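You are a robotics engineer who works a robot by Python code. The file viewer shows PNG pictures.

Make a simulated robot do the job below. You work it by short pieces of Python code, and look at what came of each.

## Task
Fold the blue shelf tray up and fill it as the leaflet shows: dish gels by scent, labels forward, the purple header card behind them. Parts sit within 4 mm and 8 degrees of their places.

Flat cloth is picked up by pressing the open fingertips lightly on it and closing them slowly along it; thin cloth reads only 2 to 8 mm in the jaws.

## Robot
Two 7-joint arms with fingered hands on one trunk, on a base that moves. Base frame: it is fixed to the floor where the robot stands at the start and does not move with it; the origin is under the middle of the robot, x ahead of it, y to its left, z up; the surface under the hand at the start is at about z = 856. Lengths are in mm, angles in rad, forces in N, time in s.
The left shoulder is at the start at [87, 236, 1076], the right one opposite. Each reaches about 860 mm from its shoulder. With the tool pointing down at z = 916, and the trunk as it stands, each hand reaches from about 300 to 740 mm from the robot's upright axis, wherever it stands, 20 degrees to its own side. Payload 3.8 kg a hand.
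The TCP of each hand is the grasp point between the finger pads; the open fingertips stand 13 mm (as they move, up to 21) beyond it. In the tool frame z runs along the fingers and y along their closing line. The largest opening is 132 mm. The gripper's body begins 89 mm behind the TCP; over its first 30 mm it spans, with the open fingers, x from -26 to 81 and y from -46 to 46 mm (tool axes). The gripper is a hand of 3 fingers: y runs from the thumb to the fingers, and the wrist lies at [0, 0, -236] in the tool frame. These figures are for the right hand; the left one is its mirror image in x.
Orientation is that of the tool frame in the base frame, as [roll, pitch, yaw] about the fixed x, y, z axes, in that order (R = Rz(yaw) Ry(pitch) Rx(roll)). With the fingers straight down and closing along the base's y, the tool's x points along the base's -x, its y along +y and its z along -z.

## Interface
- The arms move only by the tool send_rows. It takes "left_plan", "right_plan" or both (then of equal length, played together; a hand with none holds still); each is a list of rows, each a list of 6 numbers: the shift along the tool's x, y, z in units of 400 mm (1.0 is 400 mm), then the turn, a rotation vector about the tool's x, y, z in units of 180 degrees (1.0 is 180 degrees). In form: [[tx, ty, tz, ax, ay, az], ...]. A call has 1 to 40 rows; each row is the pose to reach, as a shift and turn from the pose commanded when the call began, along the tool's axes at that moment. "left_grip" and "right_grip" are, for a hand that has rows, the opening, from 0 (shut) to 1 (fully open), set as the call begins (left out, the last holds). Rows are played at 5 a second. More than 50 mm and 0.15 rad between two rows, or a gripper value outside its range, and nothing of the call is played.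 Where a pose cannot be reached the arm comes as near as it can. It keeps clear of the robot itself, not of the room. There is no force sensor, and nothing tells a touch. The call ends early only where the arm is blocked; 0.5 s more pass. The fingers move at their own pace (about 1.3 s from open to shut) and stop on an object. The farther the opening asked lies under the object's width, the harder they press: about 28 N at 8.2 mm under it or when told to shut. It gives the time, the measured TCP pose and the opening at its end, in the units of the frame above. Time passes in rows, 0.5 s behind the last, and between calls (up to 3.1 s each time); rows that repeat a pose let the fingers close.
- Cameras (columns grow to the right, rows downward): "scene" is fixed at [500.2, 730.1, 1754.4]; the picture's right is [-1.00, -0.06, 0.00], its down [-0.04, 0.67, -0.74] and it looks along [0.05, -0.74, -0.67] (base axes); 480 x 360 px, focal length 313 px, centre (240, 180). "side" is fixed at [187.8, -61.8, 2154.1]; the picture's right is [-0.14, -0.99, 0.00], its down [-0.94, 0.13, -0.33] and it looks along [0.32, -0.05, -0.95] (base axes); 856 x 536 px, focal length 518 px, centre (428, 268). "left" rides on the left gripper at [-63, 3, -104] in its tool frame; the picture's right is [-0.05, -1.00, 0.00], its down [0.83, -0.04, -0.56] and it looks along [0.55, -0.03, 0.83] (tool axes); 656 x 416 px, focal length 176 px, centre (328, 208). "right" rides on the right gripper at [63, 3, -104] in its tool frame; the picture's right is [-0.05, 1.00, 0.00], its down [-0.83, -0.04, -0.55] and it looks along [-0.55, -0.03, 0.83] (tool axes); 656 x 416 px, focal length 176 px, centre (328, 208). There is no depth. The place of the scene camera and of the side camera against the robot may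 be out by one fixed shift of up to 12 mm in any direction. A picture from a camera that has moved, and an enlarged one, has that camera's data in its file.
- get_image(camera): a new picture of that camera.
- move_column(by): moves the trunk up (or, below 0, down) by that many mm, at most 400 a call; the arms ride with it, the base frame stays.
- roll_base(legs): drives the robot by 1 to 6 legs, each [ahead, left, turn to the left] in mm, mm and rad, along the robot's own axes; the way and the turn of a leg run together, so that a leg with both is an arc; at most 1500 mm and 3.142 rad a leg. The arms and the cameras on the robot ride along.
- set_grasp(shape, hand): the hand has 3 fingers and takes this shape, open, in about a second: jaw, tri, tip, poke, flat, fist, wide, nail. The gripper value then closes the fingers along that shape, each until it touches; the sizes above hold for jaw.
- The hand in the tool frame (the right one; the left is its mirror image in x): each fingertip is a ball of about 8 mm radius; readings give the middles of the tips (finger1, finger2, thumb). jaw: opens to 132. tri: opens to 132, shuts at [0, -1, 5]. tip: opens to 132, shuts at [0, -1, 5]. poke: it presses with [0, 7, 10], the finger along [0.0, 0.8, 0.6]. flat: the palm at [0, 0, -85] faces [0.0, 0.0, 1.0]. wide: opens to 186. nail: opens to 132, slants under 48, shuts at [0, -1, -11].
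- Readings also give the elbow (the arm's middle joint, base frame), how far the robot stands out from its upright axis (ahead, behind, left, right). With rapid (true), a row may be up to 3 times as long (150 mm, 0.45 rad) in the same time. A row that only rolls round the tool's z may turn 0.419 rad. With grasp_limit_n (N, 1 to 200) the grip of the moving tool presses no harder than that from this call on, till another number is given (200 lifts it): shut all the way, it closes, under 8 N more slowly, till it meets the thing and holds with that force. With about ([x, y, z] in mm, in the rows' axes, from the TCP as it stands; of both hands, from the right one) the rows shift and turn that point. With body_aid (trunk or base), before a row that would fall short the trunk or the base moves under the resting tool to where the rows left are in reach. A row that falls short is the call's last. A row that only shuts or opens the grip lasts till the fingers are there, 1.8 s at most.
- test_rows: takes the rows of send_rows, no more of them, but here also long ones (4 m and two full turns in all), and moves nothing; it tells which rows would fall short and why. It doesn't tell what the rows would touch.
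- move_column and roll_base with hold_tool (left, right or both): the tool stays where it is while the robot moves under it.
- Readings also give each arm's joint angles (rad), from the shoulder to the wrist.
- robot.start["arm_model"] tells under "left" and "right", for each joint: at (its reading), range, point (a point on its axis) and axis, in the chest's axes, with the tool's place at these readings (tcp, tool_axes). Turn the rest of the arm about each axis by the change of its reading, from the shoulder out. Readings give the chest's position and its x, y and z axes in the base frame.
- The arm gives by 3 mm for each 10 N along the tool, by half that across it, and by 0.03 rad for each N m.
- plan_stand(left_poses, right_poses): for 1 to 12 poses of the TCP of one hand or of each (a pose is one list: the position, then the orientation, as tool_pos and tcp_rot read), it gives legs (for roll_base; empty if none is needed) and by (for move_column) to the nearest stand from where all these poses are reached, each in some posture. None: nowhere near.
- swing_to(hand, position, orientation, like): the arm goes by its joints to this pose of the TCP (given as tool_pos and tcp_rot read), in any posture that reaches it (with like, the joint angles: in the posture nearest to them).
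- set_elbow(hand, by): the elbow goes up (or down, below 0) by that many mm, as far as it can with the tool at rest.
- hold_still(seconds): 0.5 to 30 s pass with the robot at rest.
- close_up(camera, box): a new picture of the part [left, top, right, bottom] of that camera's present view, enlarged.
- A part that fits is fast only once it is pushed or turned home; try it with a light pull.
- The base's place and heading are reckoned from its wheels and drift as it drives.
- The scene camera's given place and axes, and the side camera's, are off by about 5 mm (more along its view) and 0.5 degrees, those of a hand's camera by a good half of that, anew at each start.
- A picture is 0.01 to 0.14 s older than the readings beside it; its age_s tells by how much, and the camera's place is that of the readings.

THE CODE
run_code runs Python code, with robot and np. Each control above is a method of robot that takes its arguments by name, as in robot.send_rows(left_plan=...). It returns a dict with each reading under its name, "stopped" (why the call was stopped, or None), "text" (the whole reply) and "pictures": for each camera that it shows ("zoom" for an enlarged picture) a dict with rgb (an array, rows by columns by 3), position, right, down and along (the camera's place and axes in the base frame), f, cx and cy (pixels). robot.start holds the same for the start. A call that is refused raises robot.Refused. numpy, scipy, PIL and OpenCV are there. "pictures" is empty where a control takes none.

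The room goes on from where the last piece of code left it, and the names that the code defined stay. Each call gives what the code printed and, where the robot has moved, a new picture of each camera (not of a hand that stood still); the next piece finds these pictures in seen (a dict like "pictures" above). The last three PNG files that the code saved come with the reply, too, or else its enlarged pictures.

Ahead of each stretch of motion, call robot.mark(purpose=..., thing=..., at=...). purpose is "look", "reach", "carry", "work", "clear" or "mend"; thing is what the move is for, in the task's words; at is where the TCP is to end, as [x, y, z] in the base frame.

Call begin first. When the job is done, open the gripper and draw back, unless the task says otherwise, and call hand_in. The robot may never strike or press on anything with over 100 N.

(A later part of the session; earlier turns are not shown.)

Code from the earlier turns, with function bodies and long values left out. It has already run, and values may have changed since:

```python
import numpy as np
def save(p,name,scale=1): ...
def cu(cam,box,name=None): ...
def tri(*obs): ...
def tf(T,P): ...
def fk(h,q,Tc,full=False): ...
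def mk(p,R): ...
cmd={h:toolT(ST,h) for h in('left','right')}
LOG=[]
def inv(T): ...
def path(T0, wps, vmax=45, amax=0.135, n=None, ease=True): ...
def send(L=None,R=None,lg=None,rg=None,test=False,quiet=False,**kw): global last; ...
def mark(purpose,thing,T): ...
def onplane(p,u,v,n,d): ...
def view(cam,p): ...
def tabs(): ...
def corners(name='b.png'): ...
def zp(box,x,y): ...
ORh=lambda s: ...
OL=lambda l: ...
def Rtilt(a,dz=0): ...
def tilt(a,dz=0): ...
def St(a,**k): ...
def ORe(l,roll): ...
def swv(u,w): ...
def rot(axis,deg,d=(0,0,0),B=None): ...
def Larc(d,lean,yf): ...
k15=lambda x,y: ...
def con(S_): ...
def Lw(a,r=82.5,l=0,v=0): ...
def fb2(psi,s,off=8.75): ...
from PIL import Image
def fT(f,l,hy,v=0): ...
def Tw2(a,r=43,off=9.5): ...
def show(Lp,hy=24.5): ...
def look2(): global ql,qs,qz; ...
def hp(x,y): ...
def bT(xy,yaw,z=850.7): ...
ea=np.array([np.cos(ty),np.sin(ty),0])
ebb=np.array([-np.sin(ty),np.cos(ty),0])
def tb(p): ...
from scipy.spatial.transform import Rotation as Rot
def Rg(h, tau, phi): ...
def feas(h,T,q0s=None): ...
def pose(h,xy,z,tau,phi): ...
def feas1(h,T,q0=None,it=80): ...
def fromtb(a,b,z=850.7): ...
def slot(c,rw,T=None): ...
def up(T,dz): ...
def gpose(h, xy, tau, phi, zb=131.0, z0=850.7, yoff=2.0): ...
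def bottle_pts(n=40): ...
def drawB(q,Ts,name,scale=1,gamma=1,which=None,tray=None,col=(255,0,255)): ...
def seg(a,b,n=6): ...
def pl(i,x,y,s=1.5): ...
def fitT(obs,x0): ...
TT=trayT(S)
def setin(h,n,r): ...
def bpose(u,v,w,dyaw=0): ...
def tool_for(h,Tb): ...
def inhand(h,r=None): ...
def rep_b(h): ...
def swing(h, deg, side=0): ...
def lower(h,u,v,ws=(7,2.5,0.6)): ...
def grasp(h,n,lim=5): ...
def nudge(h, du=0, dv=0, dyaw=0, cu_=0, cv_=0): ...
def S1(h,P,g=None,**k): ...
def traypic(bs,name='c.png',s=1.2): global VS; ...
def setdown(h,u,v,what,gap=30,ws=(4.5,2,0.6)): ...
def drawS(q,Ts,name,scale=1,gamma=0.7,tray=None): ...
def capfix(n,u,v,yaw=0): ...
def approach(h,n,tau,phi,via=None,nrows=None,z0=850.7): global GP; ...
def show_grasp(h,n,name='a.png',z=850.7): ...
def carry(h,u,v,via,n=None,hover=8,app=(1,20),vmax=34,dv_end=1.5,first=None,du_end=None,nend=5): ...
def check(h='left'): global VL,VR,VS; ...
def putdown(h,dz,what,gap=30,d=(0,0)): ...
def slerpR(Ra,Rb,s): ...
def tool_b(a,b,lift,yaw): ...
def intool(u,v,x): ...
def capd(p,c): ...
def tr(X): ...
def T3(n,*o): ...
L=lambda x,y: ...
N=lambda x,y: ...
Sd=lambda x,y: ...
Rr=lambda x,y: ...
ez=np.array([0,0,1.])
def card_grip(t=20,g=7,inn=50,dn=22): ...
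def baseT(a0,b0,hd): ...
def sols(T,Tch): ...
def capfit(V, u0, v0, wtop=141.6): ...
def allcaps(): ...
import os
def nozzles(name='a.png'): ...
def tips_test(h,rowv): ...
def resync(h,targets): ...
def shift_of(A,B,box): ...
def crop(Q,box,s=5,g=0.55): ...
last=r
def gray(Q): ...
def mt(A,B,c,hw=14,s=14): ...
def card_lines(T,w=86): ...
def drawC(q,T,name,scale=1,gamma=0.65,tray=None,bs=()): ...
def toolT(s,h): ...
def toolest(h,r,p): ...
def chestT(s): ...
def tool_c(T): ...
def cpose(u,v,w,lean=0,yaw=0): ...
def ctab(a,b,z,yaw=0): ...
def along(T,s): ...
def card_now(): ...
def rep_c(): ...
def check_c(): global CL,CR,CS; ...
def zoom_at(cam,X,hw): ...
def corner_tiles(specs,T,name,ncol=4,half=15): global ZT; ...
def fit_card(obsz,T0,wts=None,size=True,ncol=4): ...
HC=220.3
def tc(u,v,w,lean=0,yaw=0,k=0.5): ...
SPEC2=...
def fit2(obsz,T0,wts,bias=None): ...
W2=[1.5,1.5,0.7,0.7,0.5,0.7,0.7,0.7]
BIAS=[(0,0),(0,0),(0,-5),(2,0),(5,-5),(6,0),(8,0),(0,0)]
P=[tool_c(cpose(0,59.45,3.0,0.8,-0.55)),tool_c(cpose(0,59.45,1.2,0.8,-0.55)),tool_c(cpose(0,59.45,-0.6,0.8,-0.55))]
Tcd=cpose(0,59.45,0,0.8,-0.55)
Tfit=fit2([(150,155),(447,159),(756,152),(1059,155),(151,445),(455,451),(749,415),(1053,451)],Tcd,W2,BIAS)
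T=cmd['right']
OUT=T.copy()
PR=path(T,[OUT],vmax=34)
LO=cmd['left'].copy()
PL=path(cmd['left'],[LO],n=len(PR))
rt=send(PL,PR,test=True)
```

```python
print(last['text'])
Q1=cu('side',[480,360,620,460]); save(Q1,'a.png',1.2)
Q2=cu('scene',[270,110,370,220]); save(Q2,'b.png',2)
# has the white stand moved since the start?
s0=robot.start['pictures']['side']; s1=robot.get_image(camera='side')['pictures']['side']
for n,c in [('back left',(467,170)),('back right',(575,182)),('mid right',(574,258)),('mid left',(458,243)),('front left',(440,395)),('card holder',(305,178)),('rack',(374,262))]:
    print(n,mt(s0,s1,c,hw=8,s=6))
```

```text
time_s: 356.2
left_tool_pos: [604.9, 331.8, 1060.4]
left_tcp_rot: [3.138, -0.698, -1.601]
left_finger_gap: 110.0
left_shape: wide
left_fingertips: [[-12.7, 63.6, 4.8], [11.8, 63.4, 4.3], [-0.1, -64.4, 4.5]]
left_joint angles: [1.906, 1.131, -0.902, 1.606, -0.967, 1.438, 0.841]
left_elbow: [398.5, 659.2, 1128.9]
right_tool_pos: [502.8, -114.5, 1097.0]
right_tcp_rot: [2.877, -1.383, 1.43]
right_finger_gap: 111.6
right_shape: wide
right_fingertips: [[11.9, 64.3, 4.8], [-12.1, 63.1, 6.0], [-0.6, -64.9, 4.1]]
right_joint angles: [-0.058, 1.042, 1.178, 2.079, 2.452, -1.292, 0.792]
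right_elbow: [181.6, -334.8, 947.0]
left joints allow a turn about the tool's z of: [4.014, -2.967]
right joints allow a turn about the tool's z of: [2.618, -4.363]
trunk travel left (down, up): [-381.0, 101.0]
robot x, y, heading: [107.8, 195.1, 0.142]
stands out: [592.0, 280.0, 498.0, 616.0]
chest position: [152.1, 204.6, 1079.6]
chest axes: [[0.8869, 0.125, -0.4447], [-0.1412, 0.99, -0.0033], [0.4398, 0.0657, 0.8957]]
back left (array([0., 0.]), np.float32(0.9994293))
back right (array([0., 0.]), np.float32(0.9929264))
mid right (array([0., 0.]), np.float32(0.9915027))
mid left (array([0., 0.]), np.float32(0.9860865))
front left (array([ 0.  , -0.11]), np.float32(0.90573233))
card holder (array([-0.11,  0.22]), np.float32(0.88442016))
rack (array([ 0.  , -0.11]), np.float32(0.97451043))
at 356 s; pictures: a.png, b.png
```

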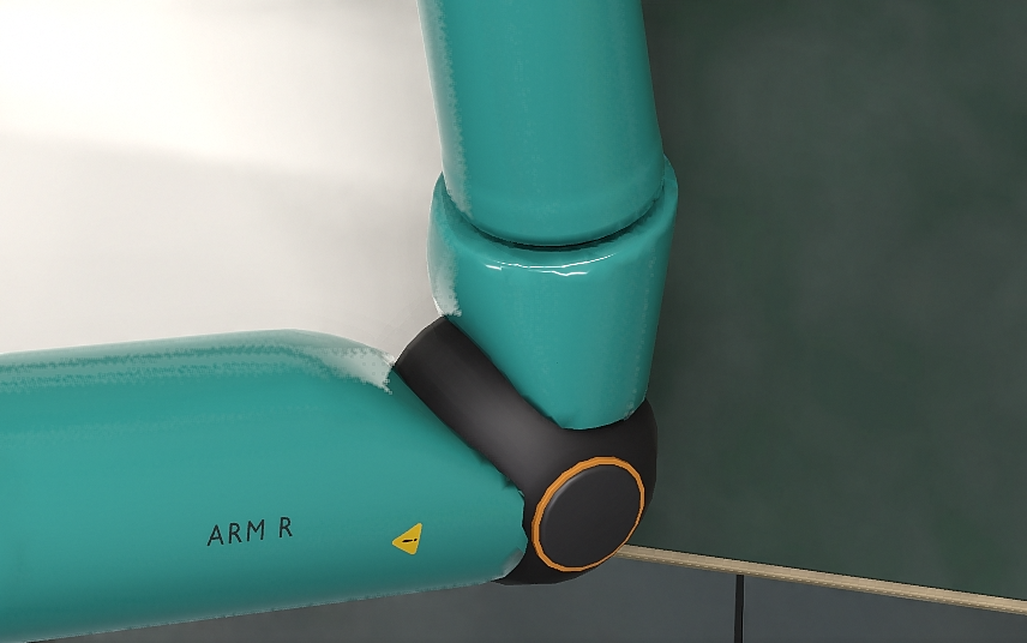

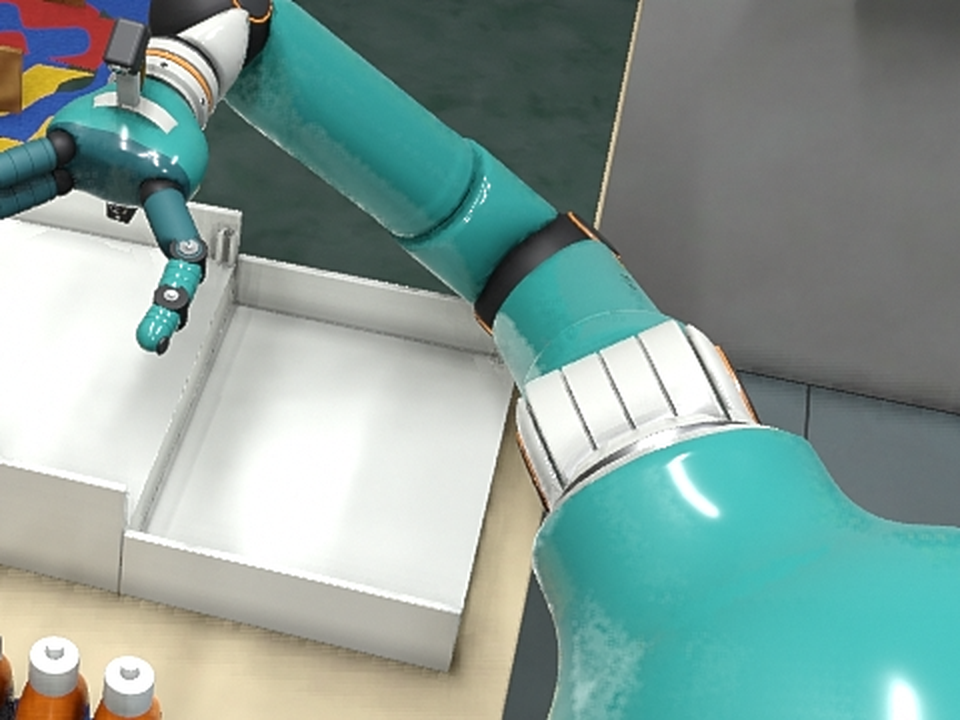

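```python
mark('mend','right elbow off the white stand',cmd['right'])
r=robot.set_elbow(hand='right',by=130); last=r
print(r['text']); print(tb(r['right_elbow']))
s1=robot.get_image(camera='side')['pictures']['side']
for n,c in [('back left',(467,170)),('back right',(575,182)),('mid right',(574,258)),('mid left',(458,243)),('front left',(440,395))]:
    print(n,mt(s0,s1,c,hw=8,s=6))
```

```text
time_s: 356.9
left_tool_pos: [603.0, 332.1, 1061.7]
left_tcp_rot: [3.138, -0.698, -1.601]
left_finger_gap: 110.0
left_shape: wide
left_fingertips: [[-12.7, 63.6, 4.8], [11.8, 63.4, 4.3], [-0.1, -64.4, 4.5]]
left_joint angles: [1.906, 1.131, -0.901, 1.606, -0.967, 1.438, 0.841]
left_elbow: [398.5, 659.2, 1128.9]
right_tool_pos: [503.2, -113.7, 1098.2]
right_tcp_rot: [2.882, -1.388, 1.428]
right_finger_gap: 111.6
right_shape: wide
right_fingertips: [[11.9, 64.3, 4.8], [-12.1, 63.1, 6.0], [-0.6, -64.9, 4.1]]
right_joint angles: [-0.059, 1.042, 1.18, 2.077, 2.456, -1.288, 0.794]
right_elbow: [178.7, -335.0, 948.0]
right hand out of reach, approached as far as the arm can: row 1
trunk travel left (down, up): [-380.0, 101.0]
robot x, y, heading: [107.7, 195.2, 0.142]
stands out: [592.0, 280.0, 498.0, 616.0]
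chest position: [152.8, 203.2, 1079.2]
chest axes: [[0.8873, 0.1248, -0.444], [-0.1409, 0.99, -0.0034], [0.4391, 0.0656, 0.896]]
stopped (right hand): the arm was blocked; the commanded pose is now the measured one
[ 265.1 -271.8  948. ]
back left (array([0., 0.]), np.float32(0.99942076))
back right (array([0., 0.]), np.float32(0.99290985))
mid right (array([0., 0.]), np.float32(0.9914923))
mid left (array([0., 0.]), np.float32(0.98627627))
front left (array([ 0.  , -0.11]), np.float32(0.9071959))
at 357 s; pictures: scene, side
```

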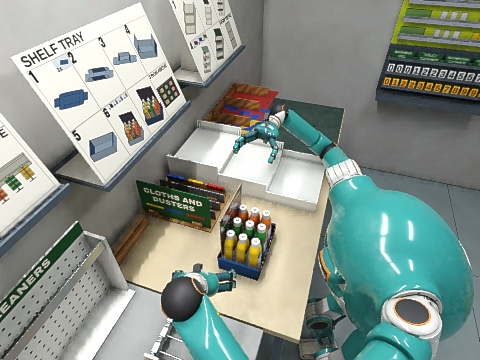

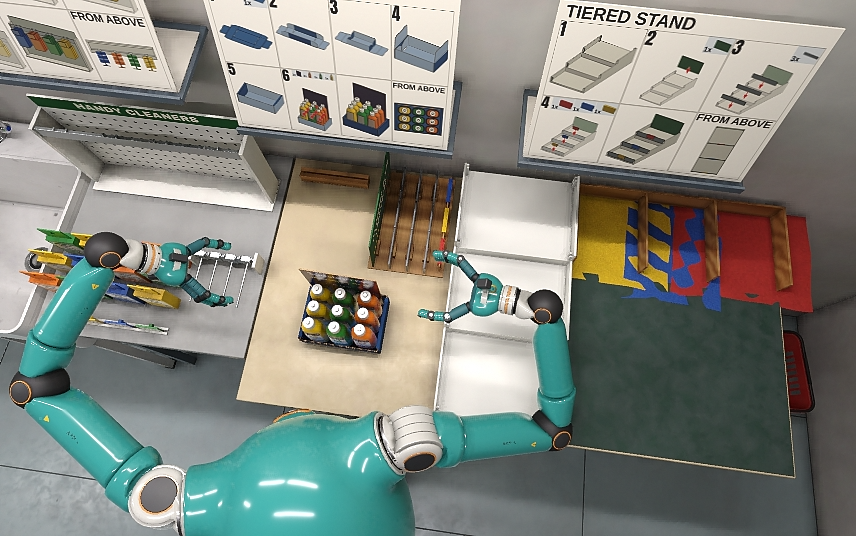

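```python
Tc=chestT(last); qq=np.array(last['right_joint angles'])
Tf_,pts,ax=fk('right',qq,Tc,True)
print('shoulder',tb(pts[1]),'elbow',tb(pts[3]),'axis',np.round([ax[3]@ea,ax[3]@ebb,ax[3][2]],2),'wrist',tb(pts[5]))
V0=view('side',robot.start['pictures']['side']); N0=view('scene',robot.start['pictures']['scene'])
V2=view('scene',Q2)
print('front left top corner',tb(tri((V2,462/2,612/2),(view('side',REF_side) if 'REF_side' in globals() else V0,435,411))[0]))
print('right wall top',tb(onplane(V2,440/2,294/2,ebb,-300)),tb(onplane(V2,245/2,258/2,ebb,-300)))
for rr in LOG[-4:]: print(tb(rr['right_elbow']),rr['right_joint angles'],rr['chest position'])
# least-motion response of the elbow to a shift of the hand
def elbow_after(dp):
    q=qq.copy(); Tg=Tf_.copy(); Tg[:3,3]+=dp
    for k in range(30):
        T,p_,a_=fk('right',q,Tc,True); e_=np.r_[(Tg[:3,3]-T[:3,3])/300,Rot.from_matrix(Tg[:3,:3]@T[:3,:3].T).as_rotvec()]
        Jm=np.vstack([np.cross(a_,T[:3,3]-p_).T/300,a_.T]); q+=0.3*np.linalg.pinv(Jm)@e_
    return tb(fk('right',q,Tc,True)[1][3])-tb(pts[3])
for n,dp in [('left 40',ebb*40),('up 40',ez*40),('away 40',ea*40)]: print(n,elbow_after(dp))
```

```text
shoulder [ 207.6   21.4 1071.7] elbow [ 271.3 -271.2  948.6] axis [-0.51 -0.43  0.74] wrist [ 490.3 -201.2 1139.9]
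front left top corner [272.2 -13.2 898.7]
right wall top [ 333.1 -300.   903.2] [ 467.4 -300.   900.7]
[ 349.4 -264.8 1008.9] [0.091, 1.365, 0.597, 2.386, 2.119, -0.557, 1.011] [148.9, 198.1, 1080.2]
[ 347.4 -265.8 1007.2] [0.094, 1.344, 0.576, 2.389, 2.115, -0.55, 0.988] [148.9, 198.1, 1080.2]
[ 347.4 -265.8 1007.2] [0.094, 1.344, 0.576, 2.388, 2.115, -0.55, 0.988] [148.9, 198.0, 1080.2]
[ 267.8 -270.8  947. ] [-0.058, 1.042, 1.178, 2.079, 2.452, -1.292, 0.792] [152.1, 204.6, 1079.6]
left 40 [11.3  0.2  6.2]
up 40 [16.4 -5.2 24.5]
away 40 [28.3  2.1 13.4]
at 357 s; pictures: none, as the robot has not moved
```

```python
T=toolT(last,'right'); cmd['right']=T.copy()
dp=ez*75+ebb*25+ea*12
P=[mk(T[:3,3]+dp*s,T[:3,:3]) for s in (0.12,0.35,0.62,0.87,1.0)]
mark('mend','right elbow off the white stand',P[-1])
r=send(None,P); print(tb(r['right_elbow'])); print(r['text'])
s1=robot.get_image(camera='side')['pictures']['side']
for n,c in [('back left',(467,170)),('back right',(575,182)),('mid right',(574,258)),('mid left',(458,243)),('front left',(440,395))]:
    print(n,mt(s0,s1,c,hw=8,s=6))
```

```text
STOPPED time_s: 357.7
left_tool_pos: [603.8, 331.6, 1060.6]
left_tcp_rot: [3.14, -0.698, -1.603]
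left_finger_gap: 110.0
left_shape: wide
left_fingertips: [[-12.7, 63.6, 4.8], [11.8, 63.4, 4.3], [-0.1, -64.4, 4.5]]
left_joint angles: [1.906, 1.131, -0.902, 1.606, -0.967, 1.436, 0.841]
left_elbow: [398.5, 659.2, 1128.9]
right_tool_pos: [502.1, -115.0, 1102.1]
right_tcp_rot: [2.88, -1.387, 1.425]
right_finger_gap: 111.6
right_shape: wide
right_fingertips: [[11.9, 64.3, 4.8], [-12.1, 63.1, 6.0], [-0.6, -64.9, 4.1]]
right_joint angles: [-0.059, 1.049, 1.183, 2.073, 2.457, -1.288, 0.798]
right_elbow: [180.4, -338.9, 950.1]
right joints allow a turn about the tool's z of: [2.618, -4.363]
trunk travel left (down, up): [-380.0, 101.0]
robot x, y, heading: [107.6, 195.0, 0.142]
stands out: [590.0, 280.0, 498.0, 617.0]
chest position: [150.0, 202.6, 1079.3]
chest axes: [[0.8879, 0.1247, -0.4427], [-0.1408, 0.99, -0.0035], [0.4379, 0.0655, 0.8967]]
stopped in row 2 (right hand): the arm was blocked; the commanded pose is now the measured one
right tray pos [208.3  57.9 251.4] meas-cmd [ 26.7 -12.4 -71.1] rot err [ 0.  -0.1 -0.3] gap 111.6 tips [[11.9, 64.3, 4.8], [-12.1, 63.1, 6.0], [-0.6, -64.9, 4.1]] q [-0.06  1.05  1.18  2.07  2.46 -1.29  0.8 ]
t 357.7 stopped stopped in row 2 (right hand): the arm was blocked; the commanded pose is now the measured one chest [150.0, 202.6, 1079.3]
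[ 267.8 -275.1  950.1]
time_s: 357.7
left_tool_pos: [603.8, 331.6, 1060.6]
left_tcp_rot: [3.14, -0.698, -1.603]
left_finger_gap: 110.0
left_shape: wide
left_fingertips: [[-12.7, 63.6, 4.8], [11.8, 63.4, 4.3], [-0.1, -64.4, 4.5]]
left_joint angles: [1.906, 1.131, -0.902, 1.606, -0.967, 1.436, 0.841]
left_elbow: [398.5, 659.2, 1128.9]
right_tool_pos: [502.1, -115.0, 1102.1]
right_tcp_rot: [2.88, -1.387, 1.425]
right_finger_gap: 111.6
right_shape: wide
right_fingertips: [[11.9, 64.3, 4.8], [-12.1, 63.1, 6.0], [-0.6, -64.9, 4.1]]
right_joint angles: [-0.059, 1.049, 1.183, 2.073, 2.457, -1.288, 0.798]
right_elbow: [180.4, -338.9, 950.1]
right joints allow a turn about the tool's z of: [2.618, -4.363]
trunk travel left (down, up): [-380.0, 101.0]
robot x, y, heading: [107.6, 195.0, 0.142]
stands out: [590.0, 280.0, 498.0, 617.0]
chest position: [150.0, 202.6, 1079.3]
chest axes: [[0.8879, 0.1247, -0.4427], [-0.1408, 0.99, -0.0035], [0.4379, 0.0655, 0.8967]]
stopped in row 2 (right hand): the arm was blocked; the commanded pose is now the measured one
back left (array([0., 0.]), np.float32(0.9994005))
back right (array([0., 0.]), np.float32(0.9929611))
mid right (array([0., 0.]), np.float32(0.99105036))
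mid left (array([0., 0.]), np.float32(0.98612493))
front left (array([ 0.  , -0.11]), np.float32(0.906831))
at 358 s; pictures: scene, side
```

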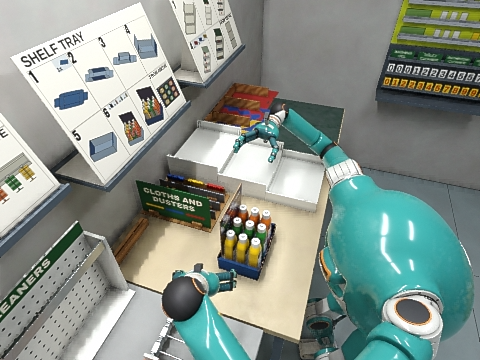

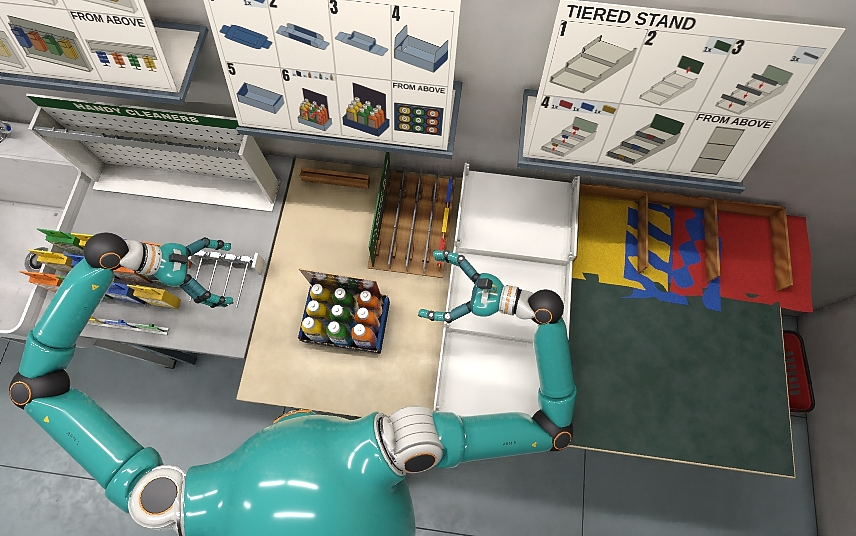

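```python
cmd['right']=toolT(last,'right')
mark('mend','right elbow off the white stand',up(cmd['right'],70))
r=robot.move_column(by=70); last=r; print(r['text']); print(tb(r['right_elbow']))
s1=robot.get_image(camera='side')['pictures']['side']
for n,c in [('back left',(467,170)),('back right',(575,182)),('mid right',(574,258)),('mid left',(458,243)),('front left',(440,395))]:
    print(n,mt(s0,s1,c,hw=8,s=6))
```

```text
time_s: 359.1
left_tool_pos: [602.1, 327.7, 1130.3]
left_tcp_rot: [3.137, -0.696, -1.602]
left_finger_gap: 110.0
left_shape: wide
left_fingertips: [[-12.7, 63.6, 4.8], [11.8, 63.4, 4.3], [-0.1, -64.4, 4.5]]
left_joint angles: [1.679, 0.977, -0.834, 1.454, -1.038, 1.51, 0.775]
left_elbow: [380.6, 635.9, 1192.7]
right_tool_pos: [503.0, -118.8, 1168.9]
right_tcp_rot: [2.882, -1.393, 1.429]
right_finger_gap: 111.6
right_shape: wide
right_fingertips: [[11.9, 64.3, 4.8], [-12.1, 63.1, 6.0], [-0.6, -64.9, 4.1]]
right_joint angles: [0.061, 0.998, 0.986, 2.025, 2.29, -1.381, 0.89]
right_elbow: [203.0, -325.5, 991.3]
trunk travel left (down, up): [-450.0, 31.0]
robot x, y, heading: [107.7, 195.1, 0.142]
stands out: [590.0, 280.0, 476.0, 620.0]
chest position: [120.0, 195.0, 1154.8]
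chest axes: [[0.9553, 0.1361, -0.2626], [-0.141, 0.99, 0.0001], [0.26, 0.0369, 0.9649]]
[ 285.8 -255.9  991.3]
back left (array([0., 0.]), np.float32(0.9994738))
back right (array([0., 0.]), np.float32(0.9927242))
mid right (array([0., 0.]), np.float32(0.9912595))
mid left (array([ 0.89, -6.33]), np.float32(0.6933405))
front left (array([ 0.  , -0.11]), np.float32(0.89762574))
at 359 s; pictures: scene, right, left, side
```

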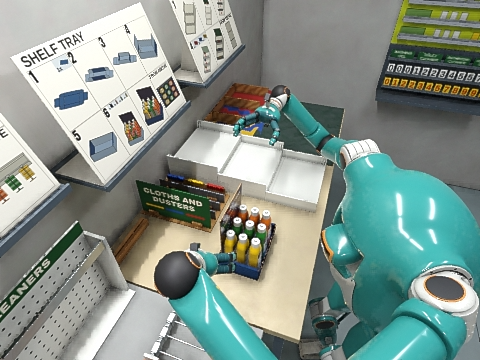

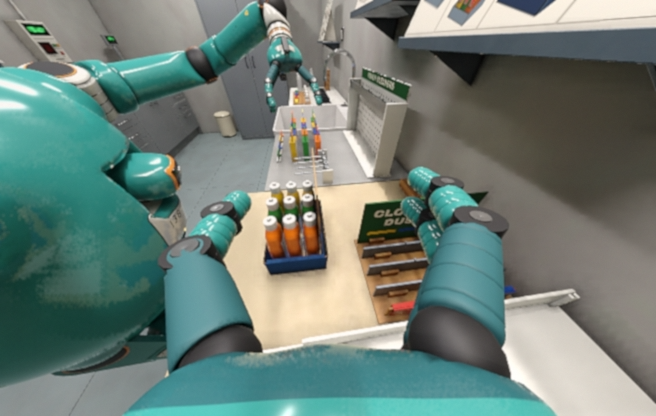

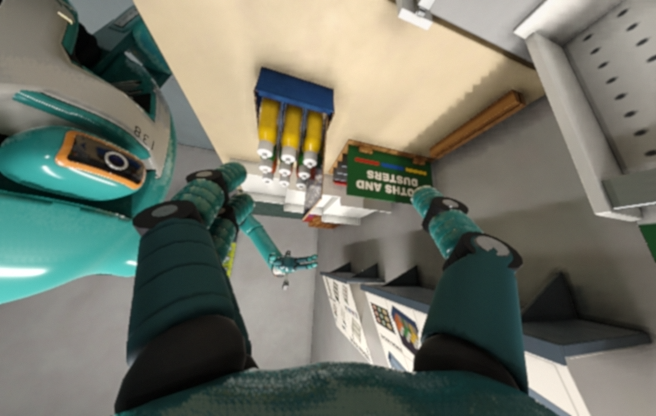

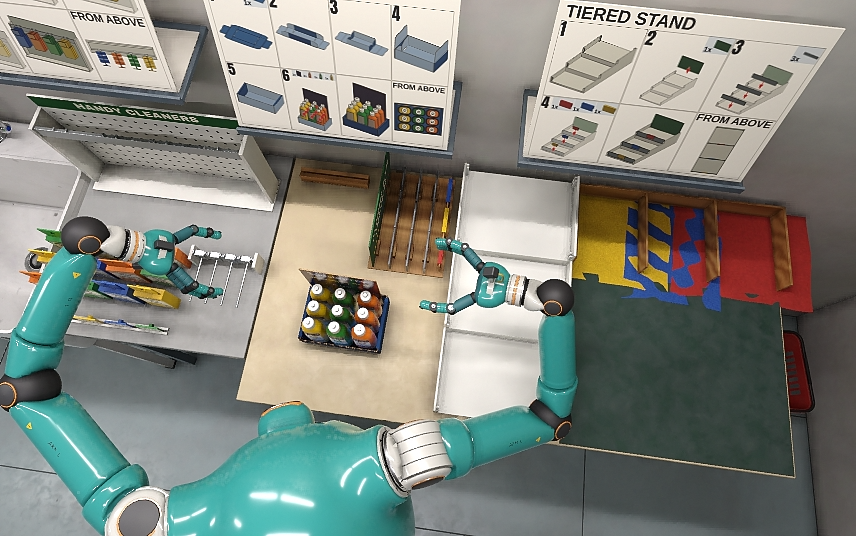

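```python
corner_tiles(SPEC2[:4]+[SPEC2[7]],Tfit,'t1.png',ncol=3); nozzles('t2.png')
A=Image.open('t1.png'); Bn=Image.open('t2.png').resize((600,600),Image.LANCZOS); I=Image.new('RGB',(1500,600)); I.paste(A,(0,0)); I.paste(Bn,(900,0)); I.save('a.png'); os.remove('t1.png'); os.remove('t2.png')
l=cu('side',[330,70,460,150]); t=cu('side',[275,260,420,360])
I=Image.new('RGB',(856,1072)); I.paste(Image.fromarray(np.asarray(l['rgb']).astype(np.uint8)),(0,0)); I.paste(Image.fromarray(np.asarray(t['rgb']).astype(np.uint8)),(0,536)); I.save('b.png')
save(cu('scene',[190,130,350,290]),'c.png',2.2)
```

```text
at 359 s; pictures: a.png, b.png, c.png
```

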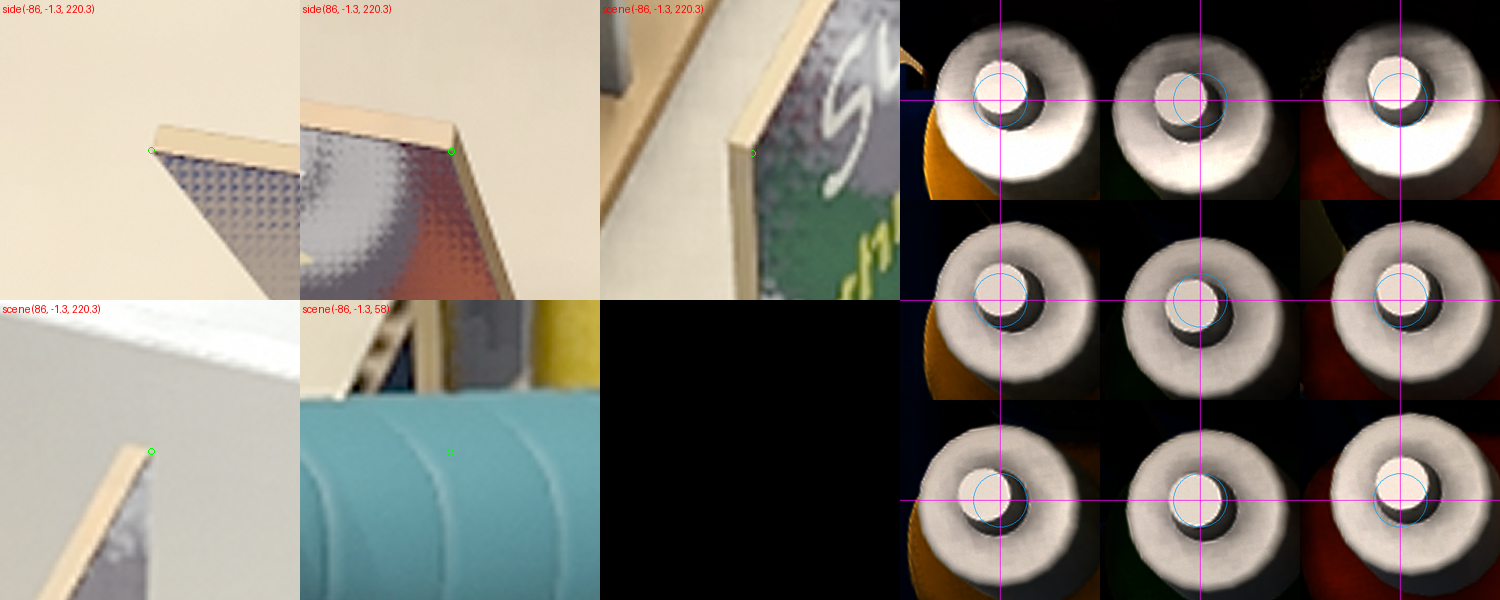

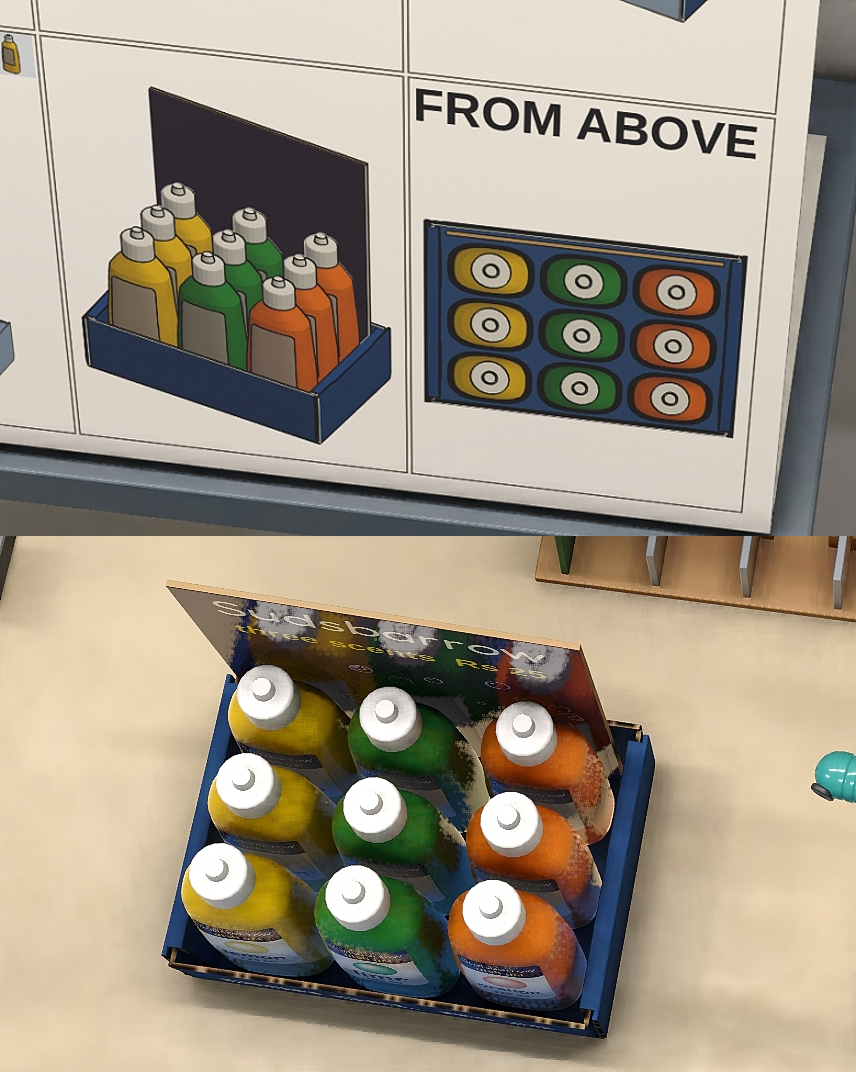

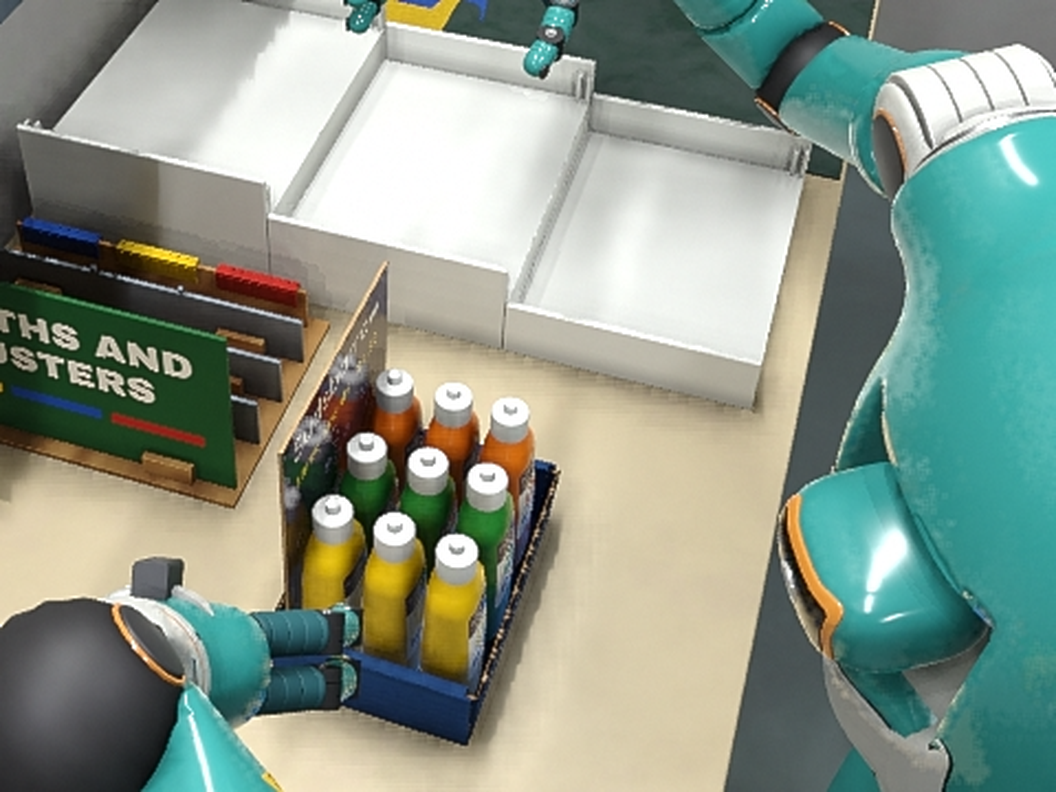

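Request:
hand_in()

```text
Handed in.
```

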